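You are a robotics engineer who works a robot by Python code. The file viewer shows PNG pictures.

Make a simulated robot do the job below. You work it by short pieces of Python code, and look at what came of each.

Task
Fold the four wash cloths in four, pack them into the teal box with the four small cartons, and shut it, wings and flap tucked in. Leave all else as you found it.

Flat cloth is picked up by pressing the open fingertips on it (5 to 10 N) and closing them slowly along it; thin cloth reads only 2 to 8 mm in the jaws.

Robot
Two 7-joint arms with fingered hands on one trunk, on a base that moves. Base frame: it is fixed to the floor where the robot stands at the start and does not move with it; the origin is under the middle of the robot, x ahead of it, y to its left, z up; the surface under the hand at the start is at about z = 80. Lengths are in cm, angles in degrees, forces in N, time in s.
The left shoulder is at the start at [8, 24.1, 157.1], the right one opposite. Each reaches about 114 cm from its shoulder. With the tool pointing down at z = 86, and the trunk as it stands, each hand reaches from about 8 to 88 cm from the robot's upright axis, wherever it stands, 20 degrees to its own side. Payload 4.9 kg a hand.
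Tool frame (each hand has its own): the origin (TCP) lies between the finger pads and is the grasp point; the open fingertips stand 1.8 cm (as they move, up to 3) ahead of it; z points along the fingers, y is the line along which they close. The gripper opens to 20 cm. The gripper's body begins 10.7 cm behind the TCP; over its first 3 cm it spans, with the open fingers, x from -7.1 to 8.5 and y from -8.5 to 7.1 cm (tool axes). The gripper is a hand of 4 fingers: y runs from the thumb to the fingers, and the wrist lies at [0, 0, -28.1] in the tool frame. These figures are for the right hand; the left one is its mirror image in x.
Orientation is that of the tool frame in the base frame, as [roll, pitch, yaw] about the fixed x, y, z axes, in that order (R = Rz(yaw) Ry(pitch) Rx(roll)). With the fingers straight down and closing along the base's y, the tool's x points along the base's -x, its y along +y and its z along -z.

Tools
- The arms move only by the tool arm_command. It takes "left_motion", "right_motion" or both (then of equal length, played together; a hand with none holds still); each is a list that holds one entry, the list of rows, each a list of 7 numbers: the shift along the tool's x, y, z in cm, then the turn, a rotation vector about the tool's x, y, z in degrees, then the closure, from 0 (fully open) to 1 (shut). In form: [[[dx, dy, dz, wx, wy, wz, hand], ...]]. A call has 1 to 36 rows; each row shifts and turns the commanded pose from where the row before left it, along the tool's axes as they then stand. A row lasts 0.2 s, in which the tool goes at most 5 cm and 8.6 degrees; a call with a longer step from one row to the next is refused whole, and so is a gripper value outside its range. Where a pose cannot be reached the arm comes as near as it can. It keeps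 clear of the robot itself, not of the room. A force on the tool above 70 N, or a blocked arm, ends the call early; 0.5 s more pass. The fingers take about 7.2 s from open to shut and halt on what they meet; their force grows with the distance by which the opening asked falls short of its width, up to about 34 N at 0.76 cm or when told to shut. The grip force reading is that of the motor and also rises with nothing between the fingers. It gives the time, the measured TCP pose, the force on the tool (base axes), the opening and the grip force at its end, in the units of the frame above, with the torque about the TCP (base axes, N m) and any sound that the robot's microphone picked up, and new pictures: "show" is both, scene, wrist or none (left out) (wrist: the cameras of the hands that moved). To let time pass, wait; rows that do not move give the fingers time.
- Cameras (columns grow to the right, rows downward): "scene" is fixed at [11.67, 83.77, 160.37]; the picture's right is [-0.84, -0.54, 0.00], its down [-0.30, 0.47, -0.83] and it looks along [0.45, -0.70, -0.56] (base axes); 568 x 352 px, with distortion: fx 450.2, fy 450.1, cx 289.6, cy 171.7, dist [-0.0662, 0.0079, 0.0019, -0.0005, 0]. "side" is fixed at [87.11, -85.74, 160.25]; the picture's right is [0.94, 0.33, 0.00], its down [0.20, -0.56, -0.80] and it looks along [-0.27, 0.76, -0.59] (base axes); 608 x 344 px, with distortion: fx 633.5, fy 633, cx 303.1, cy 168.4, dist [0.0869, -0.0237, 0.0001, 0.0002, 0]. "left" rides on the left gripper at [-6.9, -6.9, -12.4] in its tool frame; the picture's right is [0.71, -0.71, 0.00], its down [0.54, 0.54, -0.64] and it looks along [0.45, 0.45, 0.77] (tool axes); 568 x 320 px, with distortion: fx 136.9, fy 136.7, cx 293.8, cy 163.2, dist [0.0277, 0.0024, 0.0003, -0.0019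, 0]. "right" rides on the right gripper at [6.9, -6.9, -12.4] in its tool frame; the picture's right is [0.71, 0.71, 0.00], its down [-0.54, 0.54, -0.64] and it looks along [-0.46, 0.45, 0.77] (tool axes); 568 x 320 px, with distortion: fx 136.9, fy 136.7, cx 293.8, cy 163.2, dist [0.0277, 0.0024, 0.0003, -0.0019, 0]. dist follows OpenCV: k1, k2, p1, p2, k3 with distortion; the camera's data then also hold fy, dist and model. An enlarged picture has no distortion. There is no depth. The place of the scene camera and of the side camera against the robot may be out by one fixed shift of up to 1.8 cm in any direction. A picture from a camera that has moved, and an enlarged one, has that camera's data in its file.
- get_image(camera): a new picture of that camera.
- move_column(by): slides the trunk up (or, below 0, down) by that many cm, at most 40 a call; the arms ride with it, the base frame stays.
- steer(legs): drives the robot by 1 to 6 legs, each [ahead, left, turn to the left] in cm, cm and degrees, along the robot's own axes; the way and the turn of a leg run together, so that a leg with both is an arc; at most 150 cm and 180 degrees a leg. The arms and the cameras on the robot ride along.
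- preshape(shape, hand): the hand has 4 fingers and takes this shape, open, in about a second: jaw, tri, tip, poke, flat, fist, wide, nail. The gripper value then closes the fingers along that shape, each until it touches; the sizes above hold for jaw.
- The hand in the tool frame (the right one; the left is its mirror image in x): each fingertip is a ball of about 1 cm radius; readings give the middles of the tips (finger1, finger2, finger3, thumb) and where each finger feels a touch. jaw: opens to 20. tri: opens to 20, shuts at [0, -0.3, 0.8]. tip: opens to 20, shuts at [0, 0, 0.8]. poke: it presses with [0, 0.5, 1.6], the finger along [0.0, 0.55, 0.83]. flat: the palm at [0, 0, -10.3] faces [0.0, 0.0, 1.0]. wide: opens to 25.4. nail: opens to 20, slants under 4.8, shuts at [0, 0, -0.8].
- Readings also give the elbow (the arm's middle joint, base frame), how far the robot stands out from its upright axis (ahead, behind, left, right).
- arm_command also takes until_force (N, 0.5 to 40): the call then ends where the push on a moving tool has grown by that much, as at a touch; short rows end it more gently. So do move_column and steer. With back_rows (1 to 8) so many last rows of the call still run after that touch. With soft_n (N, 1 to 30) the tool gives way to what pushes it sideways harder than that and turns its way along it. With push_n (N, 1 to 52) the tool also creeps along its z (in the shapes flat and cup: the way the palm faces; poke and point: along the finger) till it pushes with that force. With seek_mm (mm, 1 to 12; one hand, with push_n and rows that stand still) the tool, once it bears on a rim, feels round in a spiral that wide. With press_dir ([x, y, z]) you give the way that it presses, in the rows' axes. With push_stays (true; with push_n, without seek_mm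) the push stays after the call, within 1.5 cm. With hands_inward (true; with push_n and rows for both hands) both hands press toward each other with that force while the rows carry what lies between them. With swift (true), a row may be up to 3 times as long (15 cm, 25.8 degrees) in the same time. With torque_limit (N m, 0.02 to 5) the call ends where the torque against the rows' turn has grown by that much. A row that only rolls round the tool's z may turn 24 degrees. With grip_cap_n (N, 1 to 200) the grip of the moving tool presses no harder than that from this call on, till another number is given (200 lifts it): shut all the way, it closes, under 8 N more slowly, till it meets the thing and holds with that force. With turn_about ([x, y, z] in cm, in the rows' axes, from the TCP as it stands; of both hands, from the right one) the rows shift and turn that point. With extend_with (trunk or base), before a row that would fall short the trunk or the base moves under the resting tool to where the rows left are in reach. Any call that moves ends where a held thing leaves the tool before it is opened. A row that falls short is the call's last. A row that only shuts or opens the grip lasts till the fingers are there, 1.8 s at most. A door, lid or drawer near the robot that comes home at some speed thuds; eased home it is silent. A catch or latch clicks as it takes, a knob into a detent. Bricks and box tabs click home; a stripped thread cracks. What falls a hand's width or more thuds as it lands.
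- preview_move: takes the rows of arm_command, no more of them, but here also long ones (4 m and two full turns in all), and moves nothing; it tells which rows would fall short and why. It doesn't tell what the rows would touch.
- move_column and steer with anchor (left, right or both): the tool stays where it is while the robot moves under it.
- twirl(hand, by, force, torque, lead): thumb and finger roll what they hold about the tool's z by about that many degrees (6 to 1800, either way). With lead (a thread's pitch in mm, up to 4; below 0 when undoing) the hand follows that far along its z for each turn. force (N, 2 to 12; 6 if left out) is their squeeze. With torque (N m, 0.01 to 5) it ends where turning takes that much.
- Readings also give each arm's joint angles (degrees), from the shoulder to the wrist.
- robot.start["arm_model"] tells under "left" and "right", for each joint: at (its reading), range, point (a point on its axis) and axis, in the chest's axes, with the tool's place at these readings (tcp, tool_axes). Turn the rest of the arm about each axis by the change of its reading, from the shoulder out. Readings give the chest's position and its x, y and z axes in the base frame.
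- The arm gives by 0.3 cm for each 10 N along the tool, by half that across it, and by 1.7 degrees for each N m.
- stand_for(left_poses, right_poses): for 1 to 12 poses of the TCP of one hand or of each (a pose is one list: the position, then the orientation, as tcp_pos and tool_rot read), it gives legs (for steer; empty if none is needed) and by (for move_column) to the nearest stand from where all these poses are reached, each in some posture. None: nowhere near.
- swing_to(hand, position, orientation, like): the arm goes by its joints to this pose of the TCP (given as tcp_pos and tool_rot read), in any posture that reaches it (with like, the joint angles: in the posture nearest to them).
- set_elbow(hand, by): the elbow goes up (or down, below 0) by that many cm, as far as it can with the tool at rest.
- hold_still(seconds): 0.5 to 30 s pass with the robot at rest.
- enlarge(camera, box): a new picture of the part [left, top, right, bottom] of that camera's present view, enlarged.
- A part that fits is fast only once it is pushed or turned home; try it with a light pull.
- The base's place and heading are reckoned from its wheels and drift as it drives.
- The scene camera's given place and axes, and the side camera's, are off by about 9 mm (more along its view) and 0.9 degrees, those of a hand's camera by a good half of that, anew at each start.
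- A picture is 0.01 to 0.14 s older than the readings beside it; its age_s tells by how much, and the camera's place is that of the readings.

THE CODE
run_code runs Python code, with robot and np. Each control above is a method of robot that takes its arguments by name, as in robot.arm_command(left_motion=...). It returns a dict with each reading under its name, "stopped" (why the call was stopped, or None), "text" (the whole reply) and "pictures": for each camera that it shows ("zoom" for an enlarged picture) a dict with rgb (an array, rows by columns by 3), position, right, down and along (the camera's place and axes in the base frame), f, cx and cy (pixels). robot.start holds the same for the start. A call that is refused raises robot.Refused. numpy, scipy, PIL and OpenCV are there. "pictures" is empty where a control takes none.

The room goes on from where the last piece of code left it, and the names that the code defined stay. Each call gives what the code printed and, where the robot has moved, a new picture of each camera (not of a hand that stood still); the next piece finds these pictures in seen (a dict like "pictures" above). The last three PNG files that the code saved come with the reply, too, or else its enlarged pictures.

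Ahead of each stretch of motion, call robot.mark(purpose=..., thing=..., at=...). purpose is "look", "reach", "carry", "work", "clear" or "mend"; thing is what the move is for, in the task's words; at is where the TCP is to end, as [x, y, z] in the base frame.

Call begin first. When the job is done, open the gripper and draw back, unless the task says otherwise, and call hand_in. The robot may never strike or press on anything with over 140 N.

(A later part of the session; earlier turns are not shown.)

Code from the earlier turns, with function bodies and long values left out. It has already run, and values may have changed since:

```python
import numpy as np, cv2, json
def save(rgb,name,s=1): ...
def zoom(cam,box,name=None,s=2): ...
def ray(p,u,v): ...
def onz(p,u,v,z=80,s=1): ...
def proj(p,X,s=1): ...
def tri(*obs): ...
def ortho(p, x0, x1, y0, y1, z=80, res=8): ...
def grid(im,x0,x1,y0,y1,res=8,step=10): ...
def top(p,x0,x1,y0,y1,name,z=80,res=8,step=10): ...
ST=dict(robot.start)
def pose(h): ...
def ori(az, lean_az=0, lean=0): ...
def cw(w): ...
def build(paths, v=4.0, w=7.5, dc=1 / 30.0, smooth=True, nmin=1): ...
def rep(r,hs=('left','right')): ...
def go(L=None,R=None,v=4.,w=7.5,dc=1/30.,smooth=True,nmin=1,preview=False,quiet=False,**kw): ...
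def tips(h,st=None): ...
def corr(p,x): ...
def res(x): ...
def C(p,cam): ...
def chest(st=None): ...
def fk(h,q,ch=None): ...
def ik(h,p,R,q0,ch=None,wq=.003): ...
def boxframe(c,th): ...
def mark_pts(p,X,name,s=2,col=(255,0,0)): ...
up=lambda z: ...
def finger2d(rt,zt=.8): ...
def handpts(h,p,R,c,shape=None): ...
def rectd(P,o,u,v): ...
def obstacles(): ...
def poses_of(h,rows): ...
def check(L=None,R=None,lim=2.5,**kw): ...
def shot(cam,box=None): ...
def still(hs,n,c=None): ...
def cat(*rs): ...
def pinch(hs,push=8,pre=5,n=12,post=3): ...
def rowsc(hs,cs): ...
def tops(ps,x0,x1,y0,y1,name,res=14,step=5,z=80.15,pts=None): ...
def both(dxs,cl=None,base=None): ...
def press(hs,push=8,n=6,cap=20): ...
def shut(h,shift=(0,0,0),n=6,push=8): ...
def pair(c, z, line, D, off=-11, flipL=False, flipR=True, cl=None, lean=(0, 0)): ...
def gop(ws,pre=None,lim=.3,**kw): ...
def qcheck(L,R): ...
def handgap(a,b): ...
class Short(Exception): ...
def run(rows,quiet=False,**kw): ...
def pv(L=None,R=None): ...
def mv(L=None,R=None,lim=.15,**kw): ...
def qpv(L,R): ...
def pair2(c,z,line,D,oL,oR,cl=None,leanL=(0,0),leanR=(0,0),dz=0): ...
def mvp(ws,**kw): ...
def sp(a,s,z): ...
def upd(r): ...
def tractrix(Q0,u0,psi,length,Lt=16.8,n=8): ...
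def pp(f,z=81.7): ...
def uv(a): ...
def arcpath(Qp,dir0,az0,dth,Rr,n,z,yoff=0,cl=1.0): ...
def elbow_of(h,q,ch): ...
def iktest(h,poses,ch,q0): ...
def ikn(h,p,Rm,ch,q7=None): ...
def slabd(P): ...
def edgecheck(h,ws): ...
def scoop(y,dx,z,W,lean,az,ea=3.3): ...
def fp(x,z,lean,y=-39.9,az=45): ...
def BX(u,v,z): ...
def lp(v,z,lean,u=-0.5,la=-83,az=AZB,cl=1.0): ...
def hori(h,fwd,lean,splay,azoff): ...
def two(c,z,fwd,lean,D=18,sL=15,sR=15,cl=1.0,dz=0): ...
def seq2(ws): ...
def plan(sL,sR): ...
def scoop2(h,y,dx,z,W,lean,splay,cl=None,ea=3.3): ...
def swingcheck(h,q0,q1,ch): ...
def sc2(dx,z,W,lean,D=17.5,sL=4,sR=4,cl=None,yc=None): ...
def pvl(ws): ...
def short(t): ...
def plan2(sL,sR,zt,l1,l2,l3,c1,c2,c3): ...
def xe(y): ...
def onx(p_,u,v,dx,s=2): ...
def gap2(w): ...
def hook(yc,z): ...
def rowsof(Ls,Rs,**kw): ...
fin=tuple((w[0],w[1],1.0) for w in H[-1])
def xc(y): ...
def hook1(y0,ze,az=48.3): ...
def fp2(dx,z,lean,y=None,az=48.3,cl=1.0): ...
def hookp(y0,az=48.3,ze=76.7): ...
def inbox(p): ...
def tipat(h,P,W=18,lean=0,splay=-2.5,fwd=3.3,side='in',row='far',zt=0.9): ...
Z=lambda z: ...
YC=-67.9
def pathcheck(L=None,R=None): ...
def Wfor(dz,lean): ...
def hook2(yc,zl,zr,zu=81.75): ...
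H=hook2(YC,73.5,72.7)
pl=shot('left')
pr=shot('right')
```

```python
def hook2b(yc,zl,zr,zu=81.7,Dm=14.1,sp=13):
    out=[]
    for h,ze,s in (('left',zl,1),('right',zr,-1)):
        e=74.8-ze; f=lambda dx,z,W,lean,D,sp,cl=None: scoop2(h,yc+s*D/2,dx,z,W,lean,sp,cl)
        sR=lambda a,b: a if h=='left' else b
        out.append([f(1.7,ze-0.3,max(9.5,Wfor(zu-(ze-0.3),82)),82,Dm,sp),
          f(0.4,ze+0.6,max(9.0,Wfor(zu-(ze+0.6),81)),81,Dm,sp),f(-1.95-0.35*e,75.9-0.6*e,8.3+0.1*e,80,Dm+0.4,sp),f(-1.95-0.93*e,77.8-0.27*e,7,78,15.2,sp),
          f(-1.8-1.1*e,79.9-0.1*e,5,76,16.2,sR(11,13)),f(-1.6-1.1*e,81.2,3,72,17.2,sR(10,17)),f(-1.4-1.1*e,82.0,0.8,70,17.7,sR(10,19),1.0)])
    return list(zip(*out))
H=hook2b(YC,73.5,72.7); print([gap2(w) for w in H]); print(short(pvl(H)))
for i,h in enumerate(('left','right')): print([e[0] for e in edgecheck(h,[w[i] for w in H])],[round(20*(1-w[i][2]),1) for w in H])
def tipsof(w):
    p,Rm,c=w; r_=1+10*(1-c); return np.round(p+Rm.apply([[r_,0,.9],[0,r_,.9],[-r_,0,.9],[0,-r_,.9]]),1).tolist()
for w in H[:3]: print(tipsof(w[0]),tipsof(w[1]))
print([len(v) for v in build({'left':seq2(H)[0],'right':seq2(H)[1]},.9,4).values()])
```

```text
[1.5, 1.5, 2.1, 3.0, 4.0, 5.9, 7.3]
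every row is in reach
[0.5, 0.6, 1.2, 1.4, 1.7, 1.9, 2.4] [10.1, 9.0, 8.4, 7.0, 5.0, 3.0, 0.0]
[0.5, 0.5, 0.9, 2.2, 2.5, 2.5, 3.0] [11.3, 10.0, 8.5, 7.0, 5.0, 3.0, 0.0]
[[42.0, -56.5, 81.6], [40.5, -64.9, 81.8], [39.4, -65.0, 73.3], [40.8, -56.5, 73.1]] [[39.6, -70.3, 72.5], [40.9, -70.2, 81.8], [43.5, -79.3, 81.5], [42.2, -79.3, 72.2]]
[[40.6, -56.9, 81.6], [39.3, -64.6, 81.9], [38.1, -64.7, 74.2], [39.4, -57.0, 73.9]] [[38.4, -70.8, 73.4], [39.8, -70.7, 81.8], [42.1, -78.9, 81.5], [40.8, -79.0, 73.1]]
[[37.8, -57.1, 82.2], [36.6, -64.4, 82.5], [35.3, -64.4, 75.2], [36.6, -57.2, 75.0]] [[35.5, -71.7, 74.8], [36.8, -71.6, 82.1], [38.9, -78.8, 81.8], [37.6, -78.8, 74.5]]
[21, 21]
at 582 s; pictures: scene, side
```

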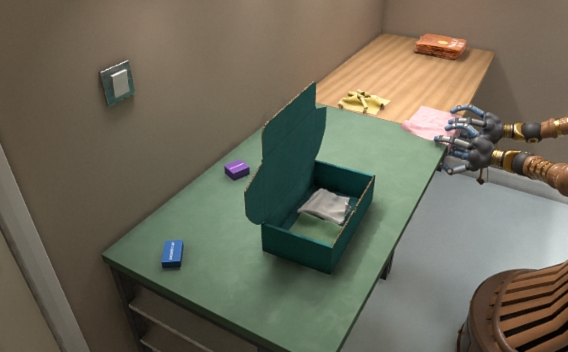

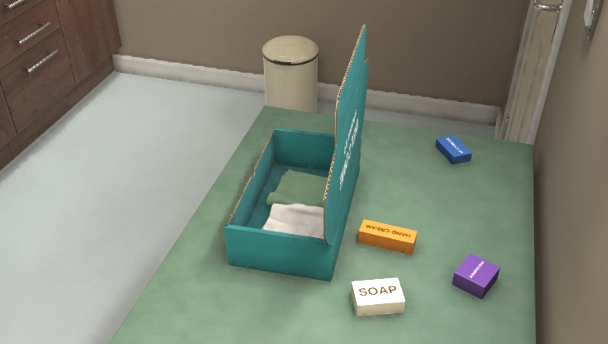

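```python
robot.mark(purpose='reach',thing='pink wash cloth: grip its near corners',at=[35.0,-59.1,83.2])
Ls,Rs=seq2(H)
rows=build({'left':Ls,'right':Rs},.8,4,1/35.)
for h in rows: rows[h]+=[[0,0,0,0,0,0,1.0]]*6
print(len(rows['left']))
r=run(rows,grip_cap_n=12)
pl=shot('left'); pr=shot('right'); ps=zoom('scene',[405,95,485,165],'s.png')
zoom('left',[200,80,390,220],'l.png'); zoom('right',[200,80,390,220],'r.png')
```

```text
30
t 588.6 stopped: None
  left [34.95, -59.15, 83.27] [115.1, -38.4, 66.0] F [4.1, -1.7, -2.3] w 2.65 g 12.2 q [1.6, -16.8, -48.5, 91.7, -83.4, -39.4, 39.9]
  right [35.1, -77.22, 83.27] [113.6, 36.0, 127.9] F [-2.9, -0.5, 0.9] w 2.48 g 11.5 q [-53.4, -47.6, 33.4, 103.1, -11.7, 9.7, -2.3]
  > left joints allow a turn about the tool's z of: [210.0, -40.0]
  > right joints allow a turn about the tool's z of: [250.0, -220.0]
at 590 s; pictures: scene, right, left, side, s.png, l.png, r.png
```

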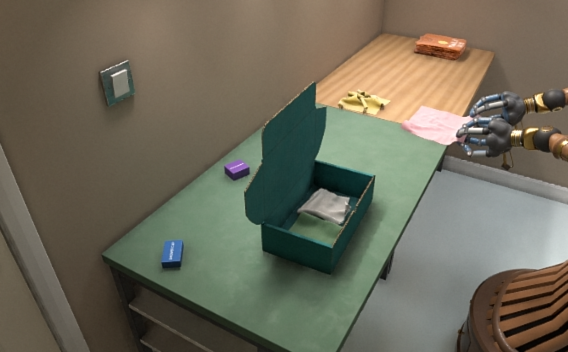

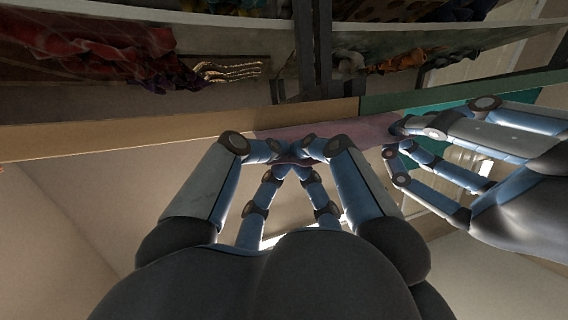

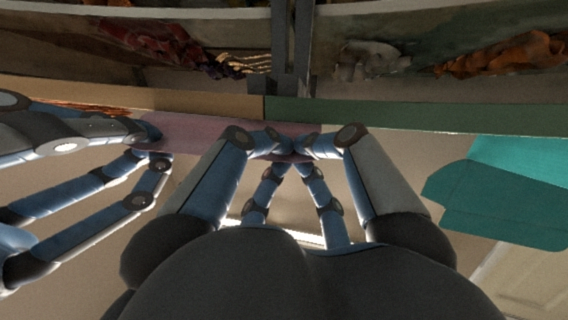

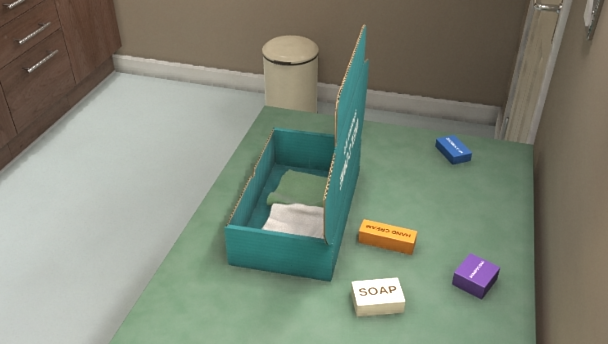

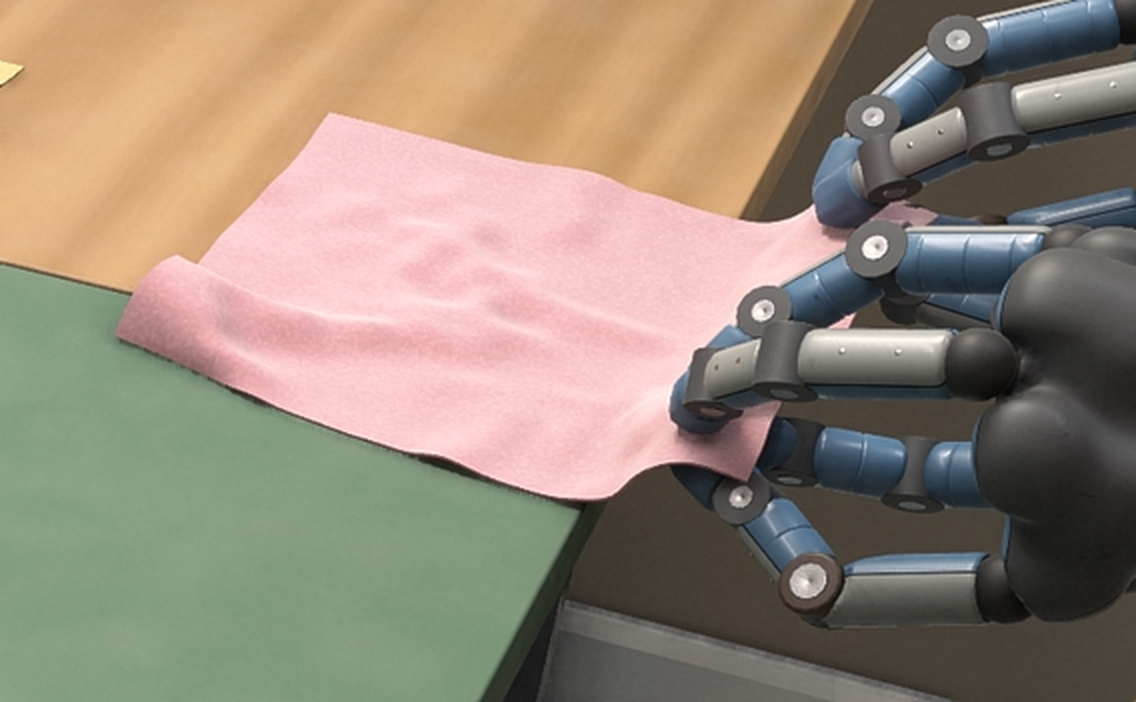

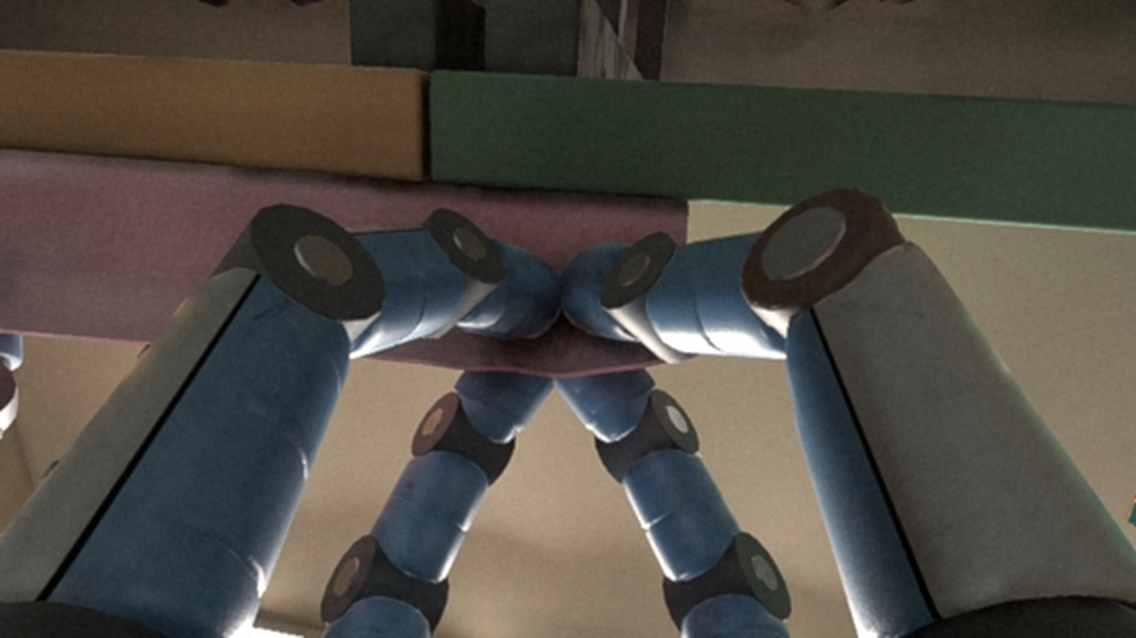

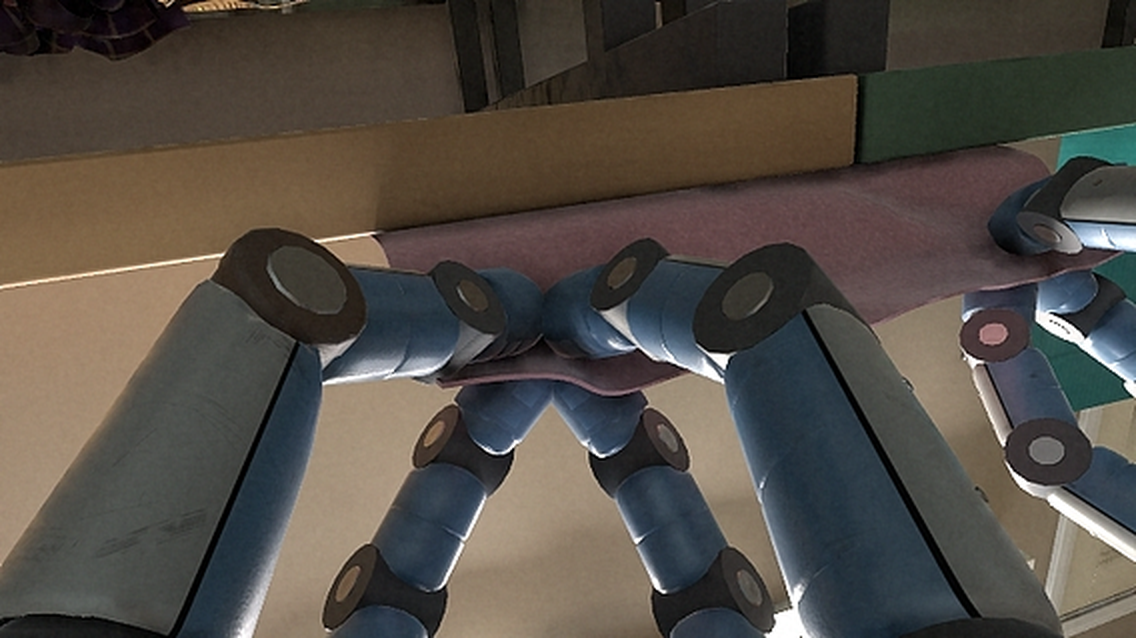

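```python
ws=[two((37.3,-67.8),88,3.3,58,18.0,10,19),two((41,-65),96,3,42,18,9,23),two((43.5,-56),103.5,-10,35,18,8,26),two((46,-48),104.5,-38,33,18,8,28),two((46,-47),104.5,-63,30,18,8,28),two((45.3,-48.3),104,-86.7,22,18,8,28)]
print(short(pvl(ws)),[gap2(w) for w in ws]); print(check(*seq2(ws)))
robot.mark(purpose='carry',thing='pink wash cloth',at=[54.3,-47.8,104])
r=go(*seq2(ws[:4]),v=2.2,w=4)
print(ST['left_elbow'],ST['right_elbow'])
ps=zoom('scene',[350,50,480,170],'s.png')
```

```text
every row is in reach [7.1, 7.5, 7.8, 8.1, 8.1, 8.1]
near (of 35 ): {('left', 'table'): (-2.6, 0), ('right', 'table'): (-2.7, 0)}
-2.7
t 598.2 stopped: None
  left [51.64, -40.86, 104.48] [150.9, -17.4, 9.3] F [0.3, 0.0, -0.4] w 2.58 g 12.1 q [25.6, 18.8, -39.9, 114.7, 31.7, -98.1, -56.7]
  right [40.45, -55.03, 104.55] [138.0, 6.2, 102.9] F [-0.8, 0.0, 1.1] w 2.41 g 11.9 q [-89.8, -18.4, 56.4, 138.9, -7.1, -91.9, 22.5]
  > left joints allow a turn about the tool's z of: [250.0, -240.0]
  > right joints allow a turn about the tool's z of: [160.0, -210.0]
[9.0, -16.6, 105.6] [-3.8, -82.0, 103.8]
at 598 s; pictures: scene, right, left, side, s.png
```

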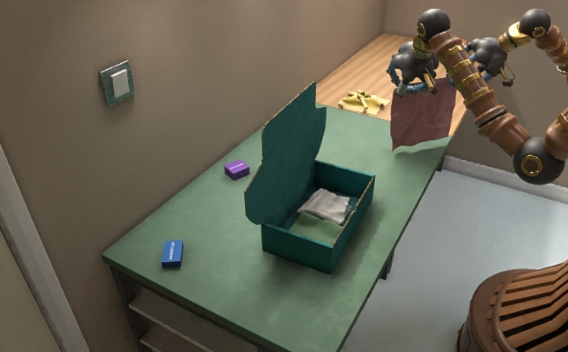

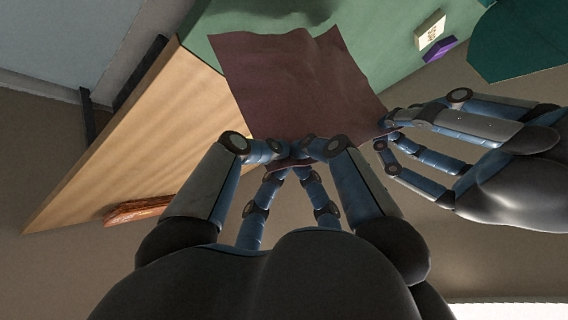

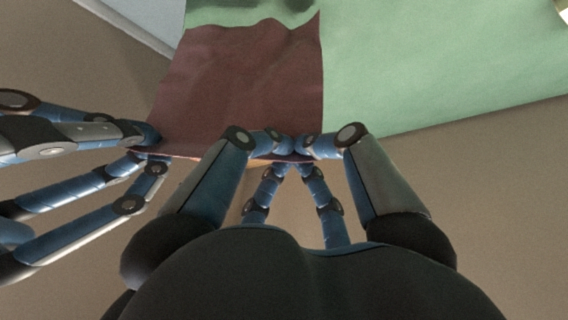

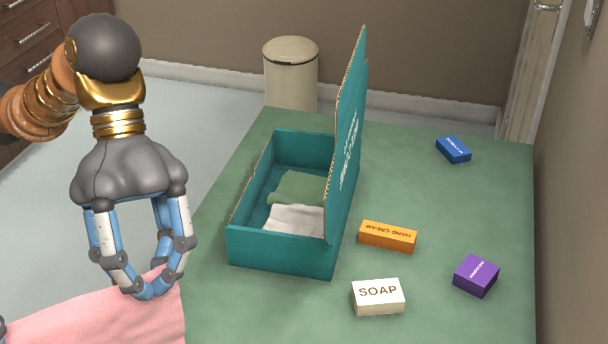

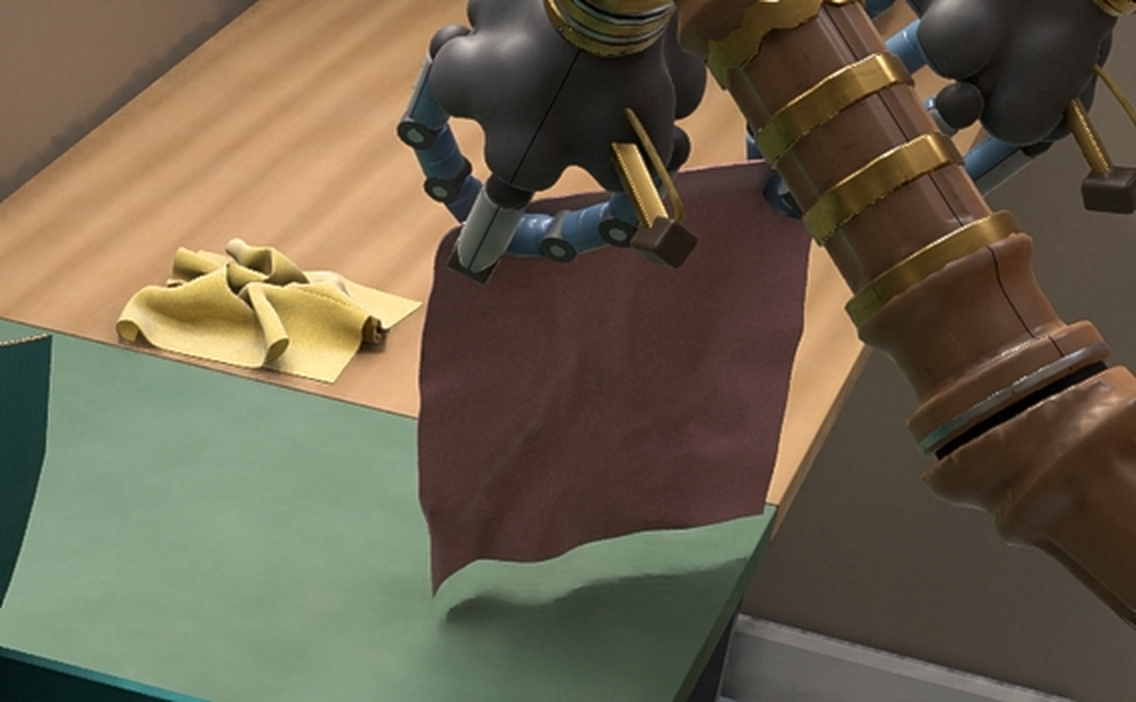

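```python
FW=-86.7
ws=[two((46,-50),104.7,-63,29,18,8,28),two((xc(-53),-53),104.2,FW,22,18,8,28),two((xc(-50),-50),101.6,FW,22,18,8,28),two((xc(-45),-45),99.5,FW,22,18,8,28),two((xc(-39.5),-39.5),95.5,FW,20,18,8,28),two((xc(-34),-34),91.8,FW,15,18,8,28)]
t=pvl(ws); print(short(t),[gap2(w) for w in ws]); print(check(*seq2(ws)))
if 'every row is in reach' in t:
    robot.mark(purpose='work',thing='pink wash cloth: lay it down for the first fold',at=[53.6,-33.5,91.8])
    r=go(*seq2(ws[:4]),v=[2,2,1.2,1.2],w=4)
    print(ST['left_elbow'],ST['right_elbow'])
    ps=zoom('scene',[370,80,490,190],'s.png')
```

```text
every row is in reach [8.1, 8.1, 8.1, 8.1, 8.1, 8.1]
near (of 25 ): {}
7.7
t 606.6 stopped: None
  left [54.27, -44.4, 99.49] [158.7, -10.3, -41.3] F [0.2, 1.2, 0.5] w 2.55 g 12.3 q [18.2, 38.9, -45.6, 84.5, 52.1, -103.7, -95.1]
  right [36.37, -45.38, 99.56] [145.3, -2.3, 55.0] F [-0.1, -1.1, 2.6] w 2.38 g 11.7 q [-88.1, 6.7, 43.2, 119.6, -41.2, -109.4, 61.6]
  > left joints allow a turn about the tool's z of: [80.0, -230.0]
  > right joints allow a turn about the tool's z of: [110.0, -230.0]
[21.9, -15.0, 113.9] [-4.3, -62.0, 102.9]
at 607 s; pictures: scene, right, left, side, s.png
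```

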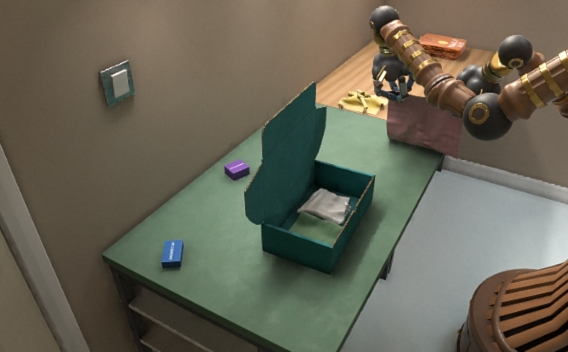

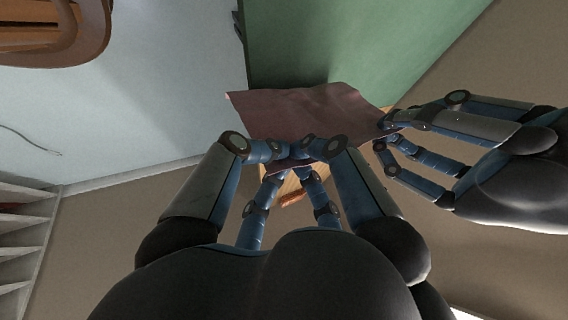

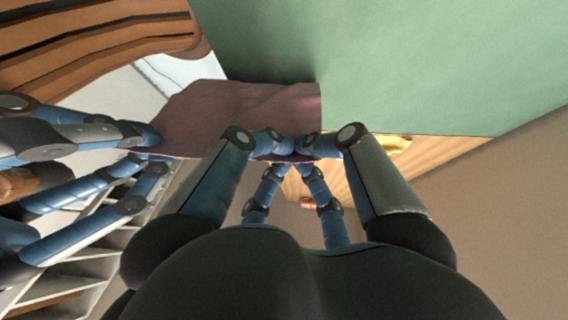

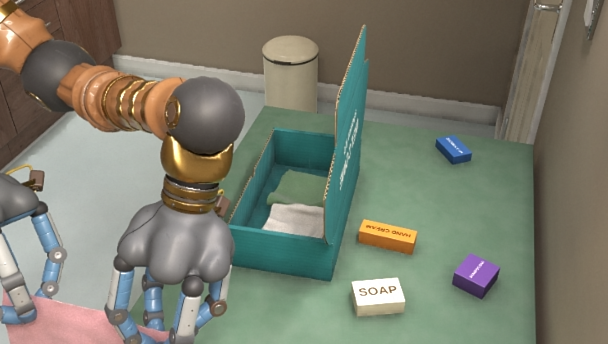

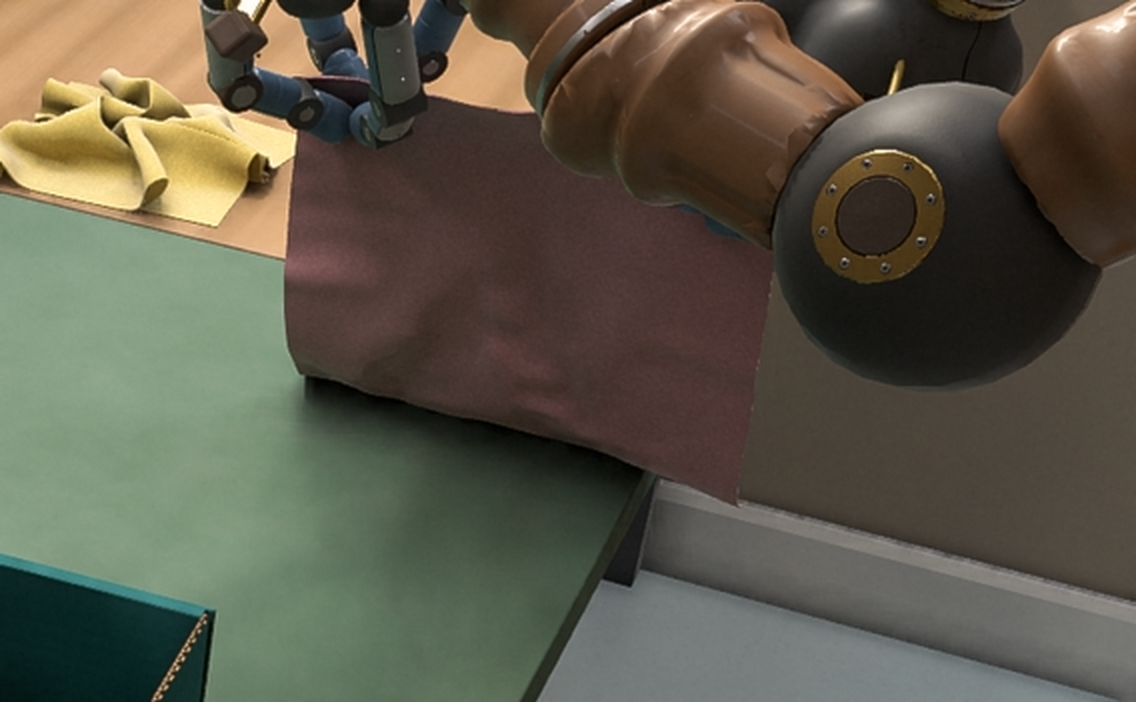

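```python
r=go(*seq2(ws[4:]),v=1.2,w=4)
print(ST['left_elbow'],ST['right_elbow'])
ps=zoom('scene',[370,90,480,190],'s.png'); pd=zoom('side',[40,220,260,344],'d.png')
pl=shot('left'); pr=shot('right')
tops([pl,pr],28,64,-58,-26,'t.png',res=18)
```

```text
t 612.9 stopped: None
  left [53.64, -33.35, 91.82] [163.7, -5.1, -42.0] F [-1.2, -0.2, 1.1] w 2.55 g 11.6 q [27.9, 35.6, -50.8, 81.9, 45.2, -104.0, -104.5]
  right [35.7, -34.49, 91.87] [149.5, -7.8, 53.8] F [0.6, -0.6, 1.3] w 2.38 g 11.7 q [-89.3, 11.1, 40.0, 104.6, -37.7, -99.8, 76.9]
  > left joints allow a turn about the tool's z of: [70.0, -190.0]
  > right joints allow a turn about the tool's z of: [100.0, -250.0]
[18.5, -11.3, 112.1] [-4.6, -58.4, 103.7]
at 614 s; pictures: scene, right, left, side, s.png, d.png, t.png
```

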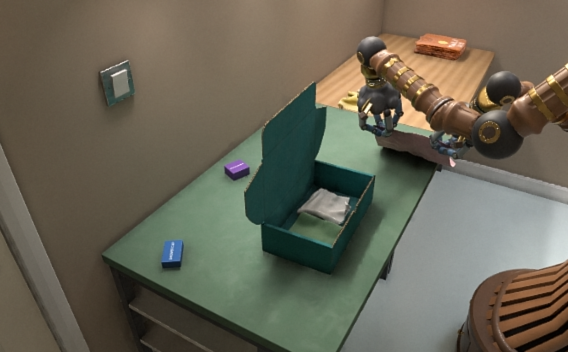

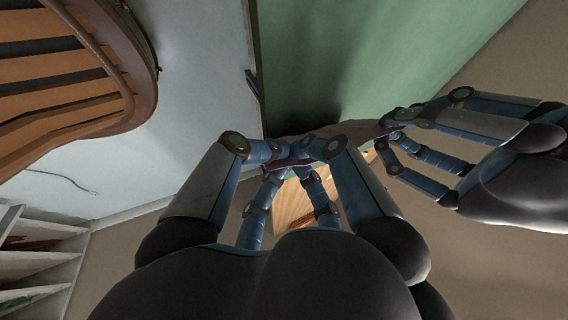

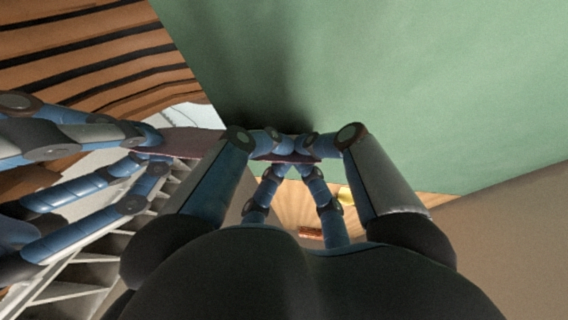

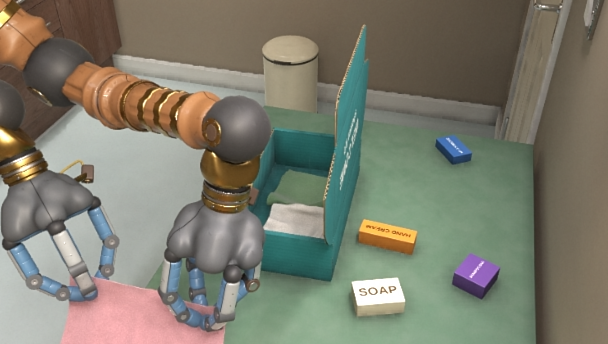

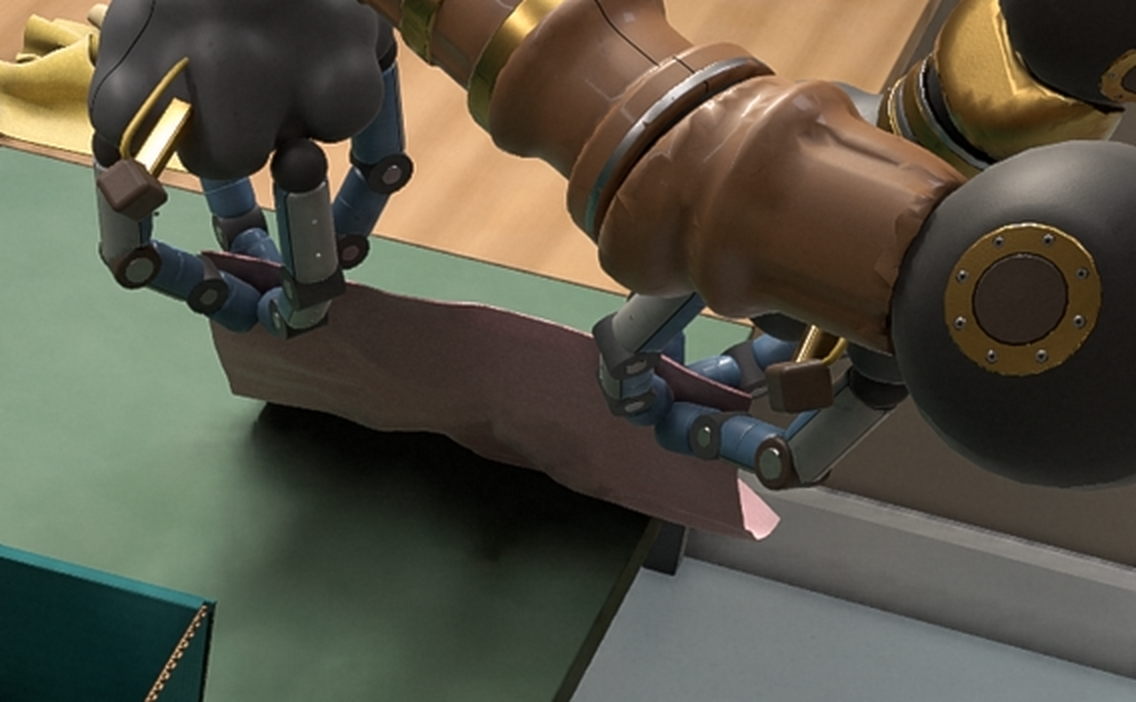

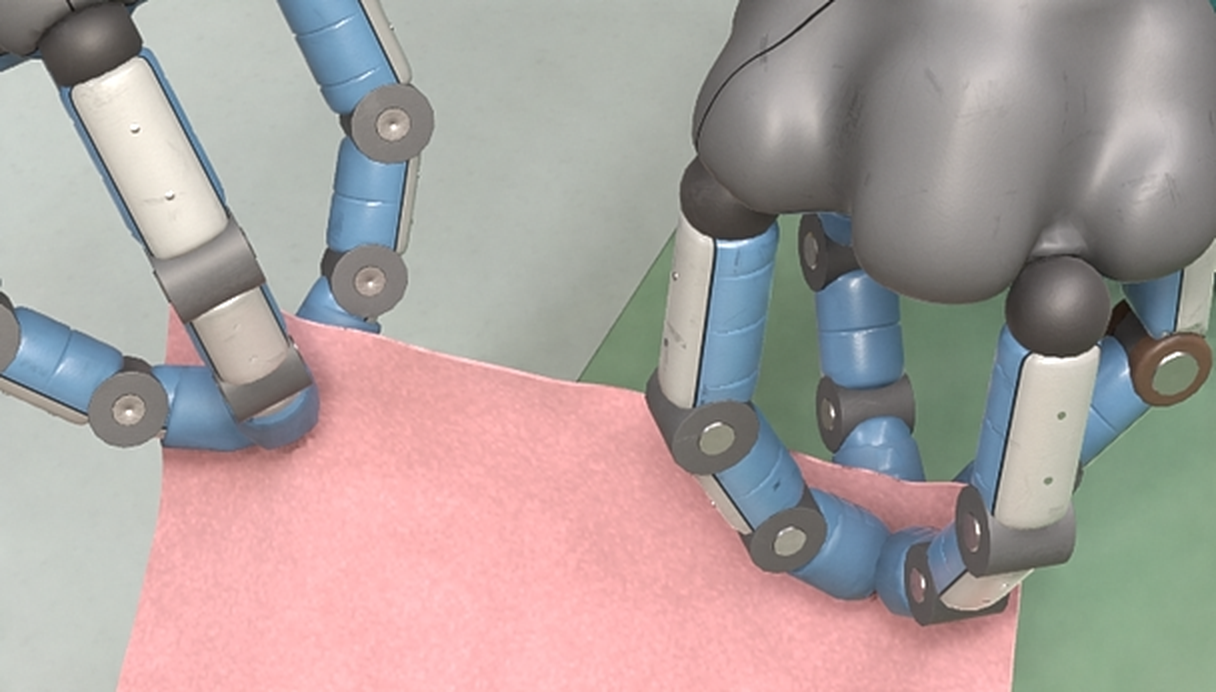

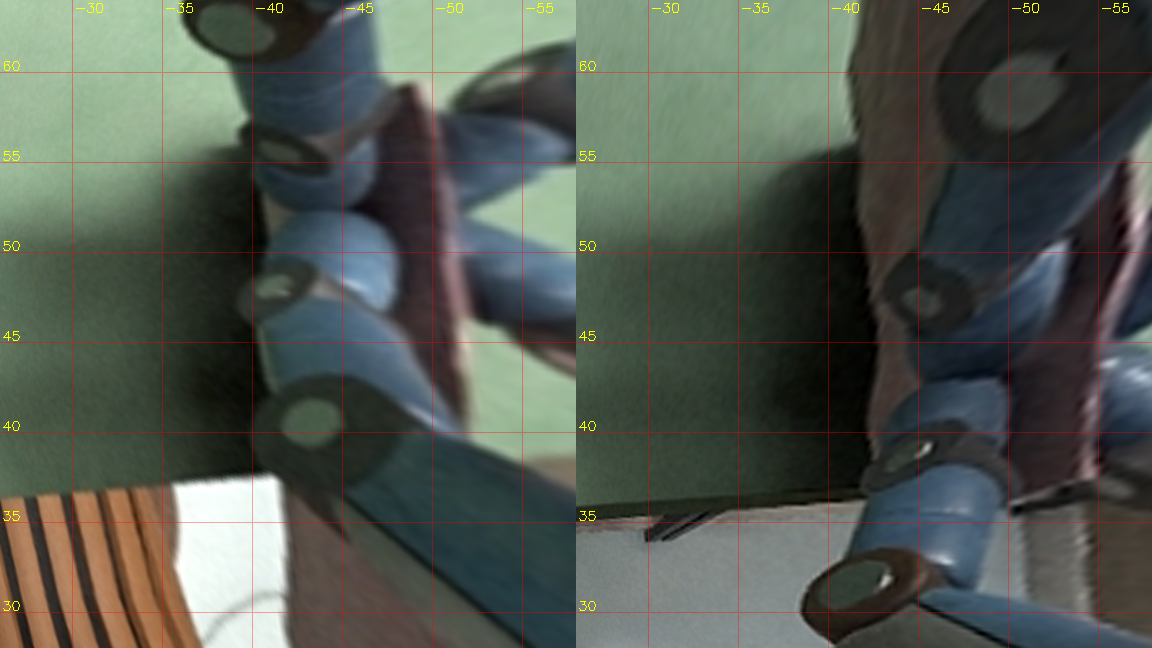

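```python
ws=[two((xc(-37.5),-37.5),91,FW,3,18,8,28),two((xc(-42),-42),88.3,FW,-10,18,8,27),two((xc(-45.3),-45.3),84,FW,-24,18,8,24)]
t=pvl(ws); print(short(t),[gap2(w) for w in ws]); print(check(*seq2(ws)))
if 'every row is in reach' in t:
    robot.mark(purpose='work',thing='pink wash cloth: first fold',at=[54.3,-44.8,84])
    r=go(*seq2(ws[:2]),v=1.2,w=4)
    print(ST['left_elbow'],ST['right_elbow'])
    ps=zoom('scene',[380,110,470,190],'s.png'); pd=zoom('side',[40,250,260,344],'d.png')
    pl=shot('left'); pr=shot('right')
    tops([pl,pr],28,64,-58,-26,'t.png',res=18)
```

```text
every row is in reach [8.1, 7.9, 7.5]
near (of 11 ): {('left', 'table'): (1.8, 10), ('right', 'table'): (1.4, 10)}
1.4
t 619.9 stopped: None
  left [54.15, -41.61, 88.32] [-178.2, 13.1, -40.6] F [-0.6, 1.2, 1.1] w 2.55 g 12.4 q [7.8, 44.9, -57.2, 65.8, 34.8, -106.3, -89.2]
  right [36.23, -42.64, 88.32] [167.3, -26.2, 49.2] F [0.4, -1.2, 0.3] w 2.38 g 12.5 q [-87.2, -12.0, 44.6, 119.1, -3.0, -83.6, 89.2]
  > left joints allow a turn about the tool's z of: [90.0, -290.0]
  > right joints allow a turn about the tool's z of: [90.0, -270.0]
[25.5, -20.6, 116.9] [-4.7, -76.6, 102.6]
at 621 s; pictures: scene, right, left, side, s.png, d.png, t.png
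```

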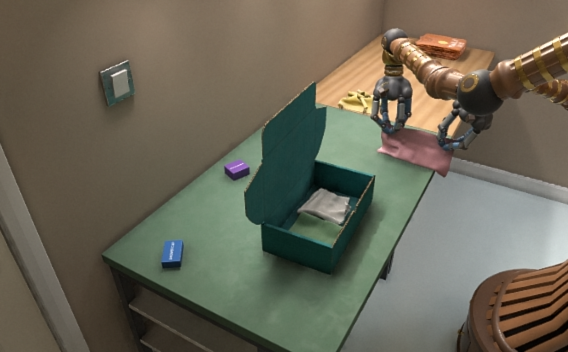

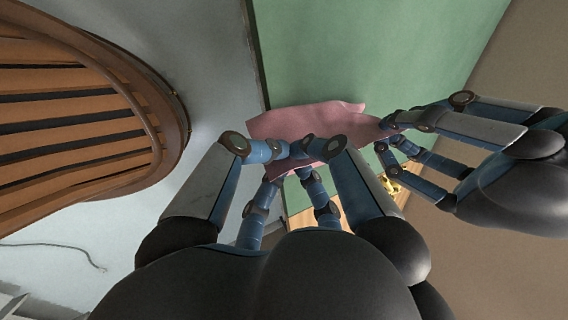

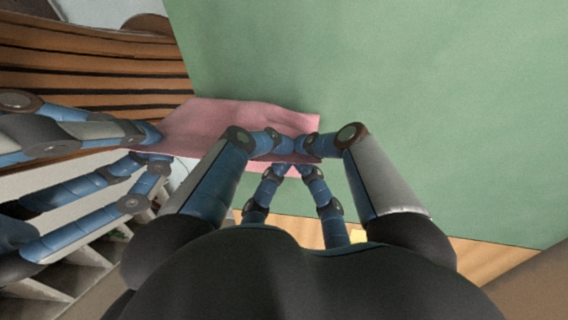

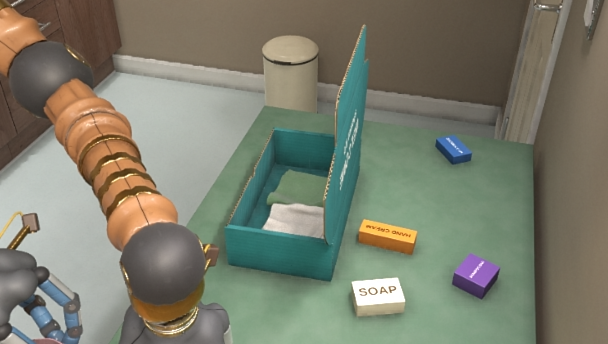

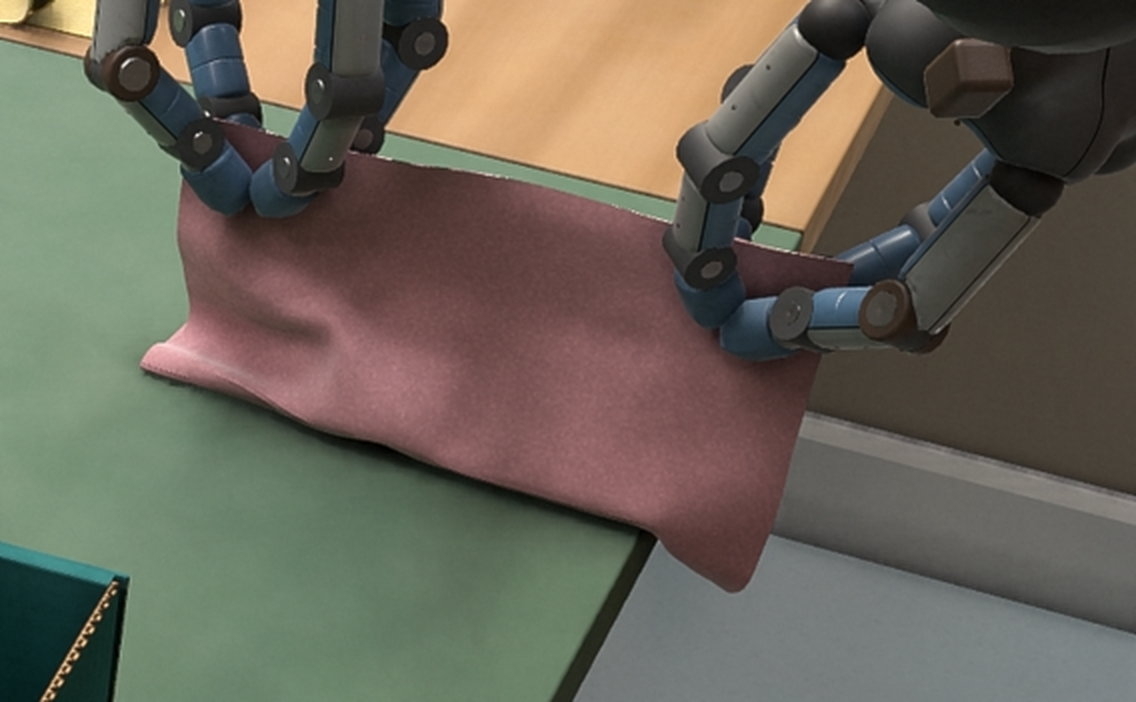

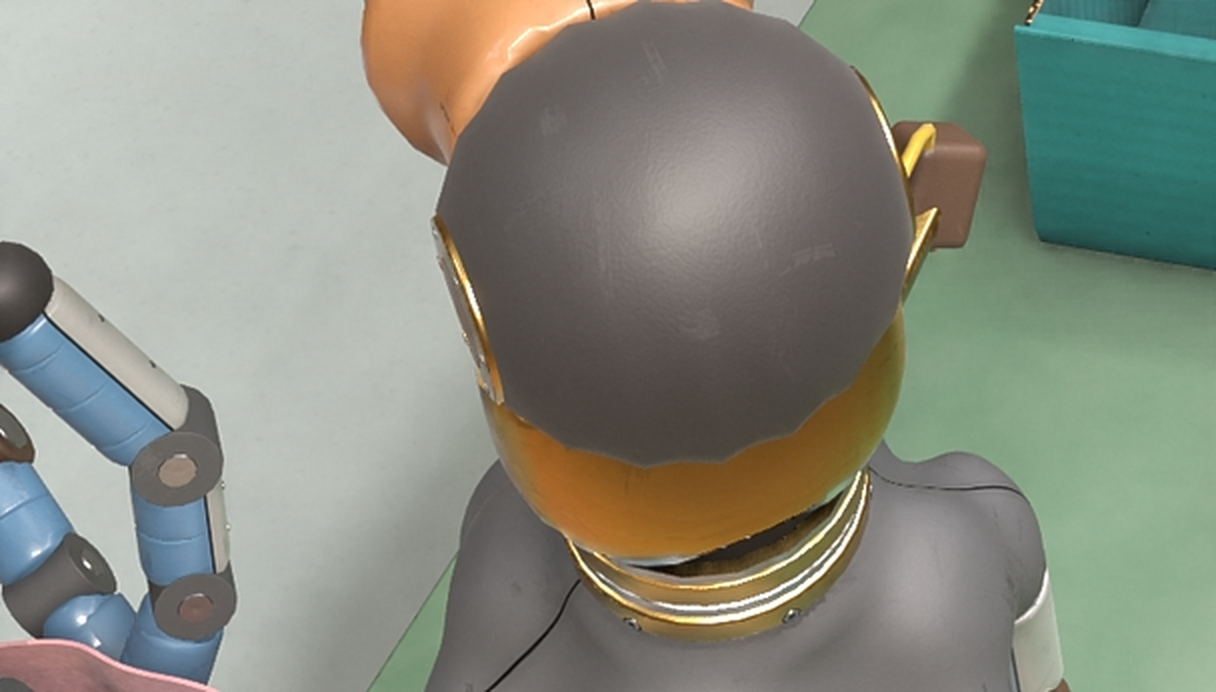

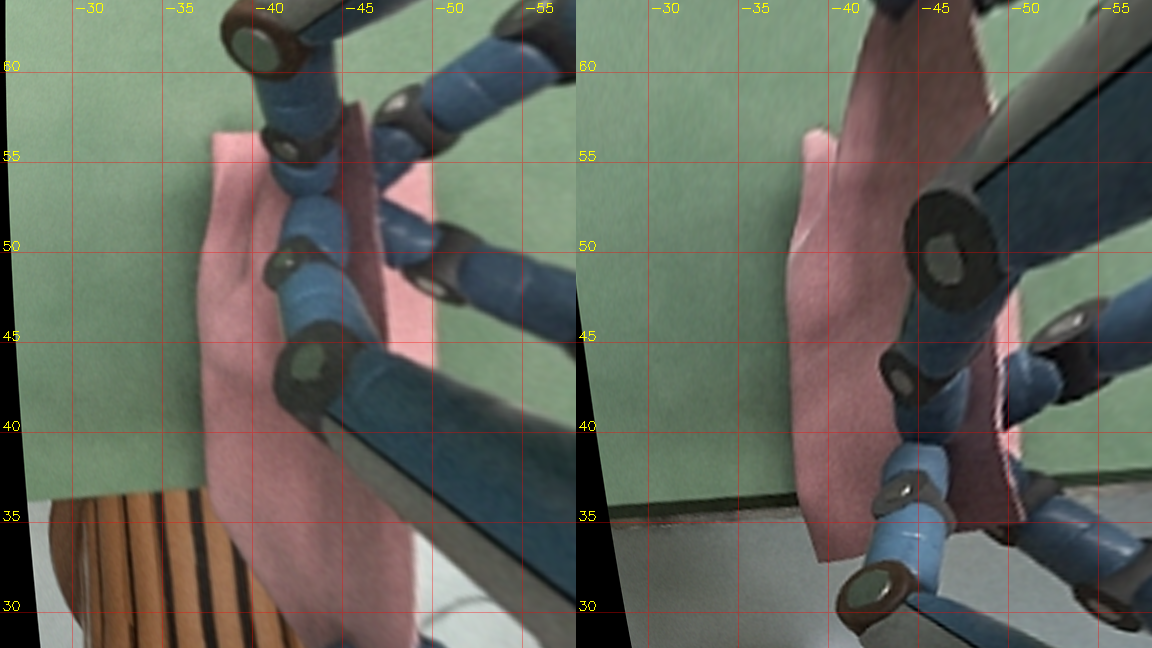

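```python
o=-0.3; W5=cw(5)
w1=[two((xc(-46.1)+o,-46.1),84,FW,-24,18,8,24)]
w2=[two((xc(-48.8)+o,-48.8),84.2,FW,-20,18,8,24,cl=W5),two((xc(-50.5)+o,-50.5),86,FW,-12,18.3,8,24,cl=W5),two((xc(-50.8)+o,-50.8),90.5,FW,0,19,8,24,cl=W5)]
t=pvl(w1+w2); print(short(t),[gap2(w) for w in w1+w2]); print(check(*seq2(w1+w2)))
if 'every row is in reach' in t:
    r=go(*seq2(w1),v=1.0,w=4)
    ps=zoom('scene',[380,110,470,190],'s.png')
    pl=shot('left'); pr=shot('right')
    tops([pl,pr],28,64,-58,-26,'t.png',res=18)
```

```text
every row is in reach [7.5, 6.5, 6.8, 7.5]
near (of 11 ): {('left', 'table'): (1.4, 4), ('right', 'table'): (1.0, 4)}
1.0
t 626.6 stopped: None
  left [54.05, -45.7, 83.97] [-167.5, 22.0, -37.7] F [-1.8, 2.0, -0.1] w 2.55 g 12.2 q [-9.1, 51.3, -58.8, 42.1, 32.6, -101.7, -85.8]
  right [36.1, -46.65, 83.95] [-178.2, -33.3, 42.3] F [0.8, -0.9, 0.3] w 2.38 g 12.1 q [-81.0, -22.1, 44.4, 116.5, 17.5, -66.5, 88.9]
  > left joints allow a turn about the tool's z of: [90.0, -270.0]
  > right joints allow a turn about the tool's z of: [100.0, -280.0]
at 627 s; pictures: scene, right, left, side, s.png, t.png
```

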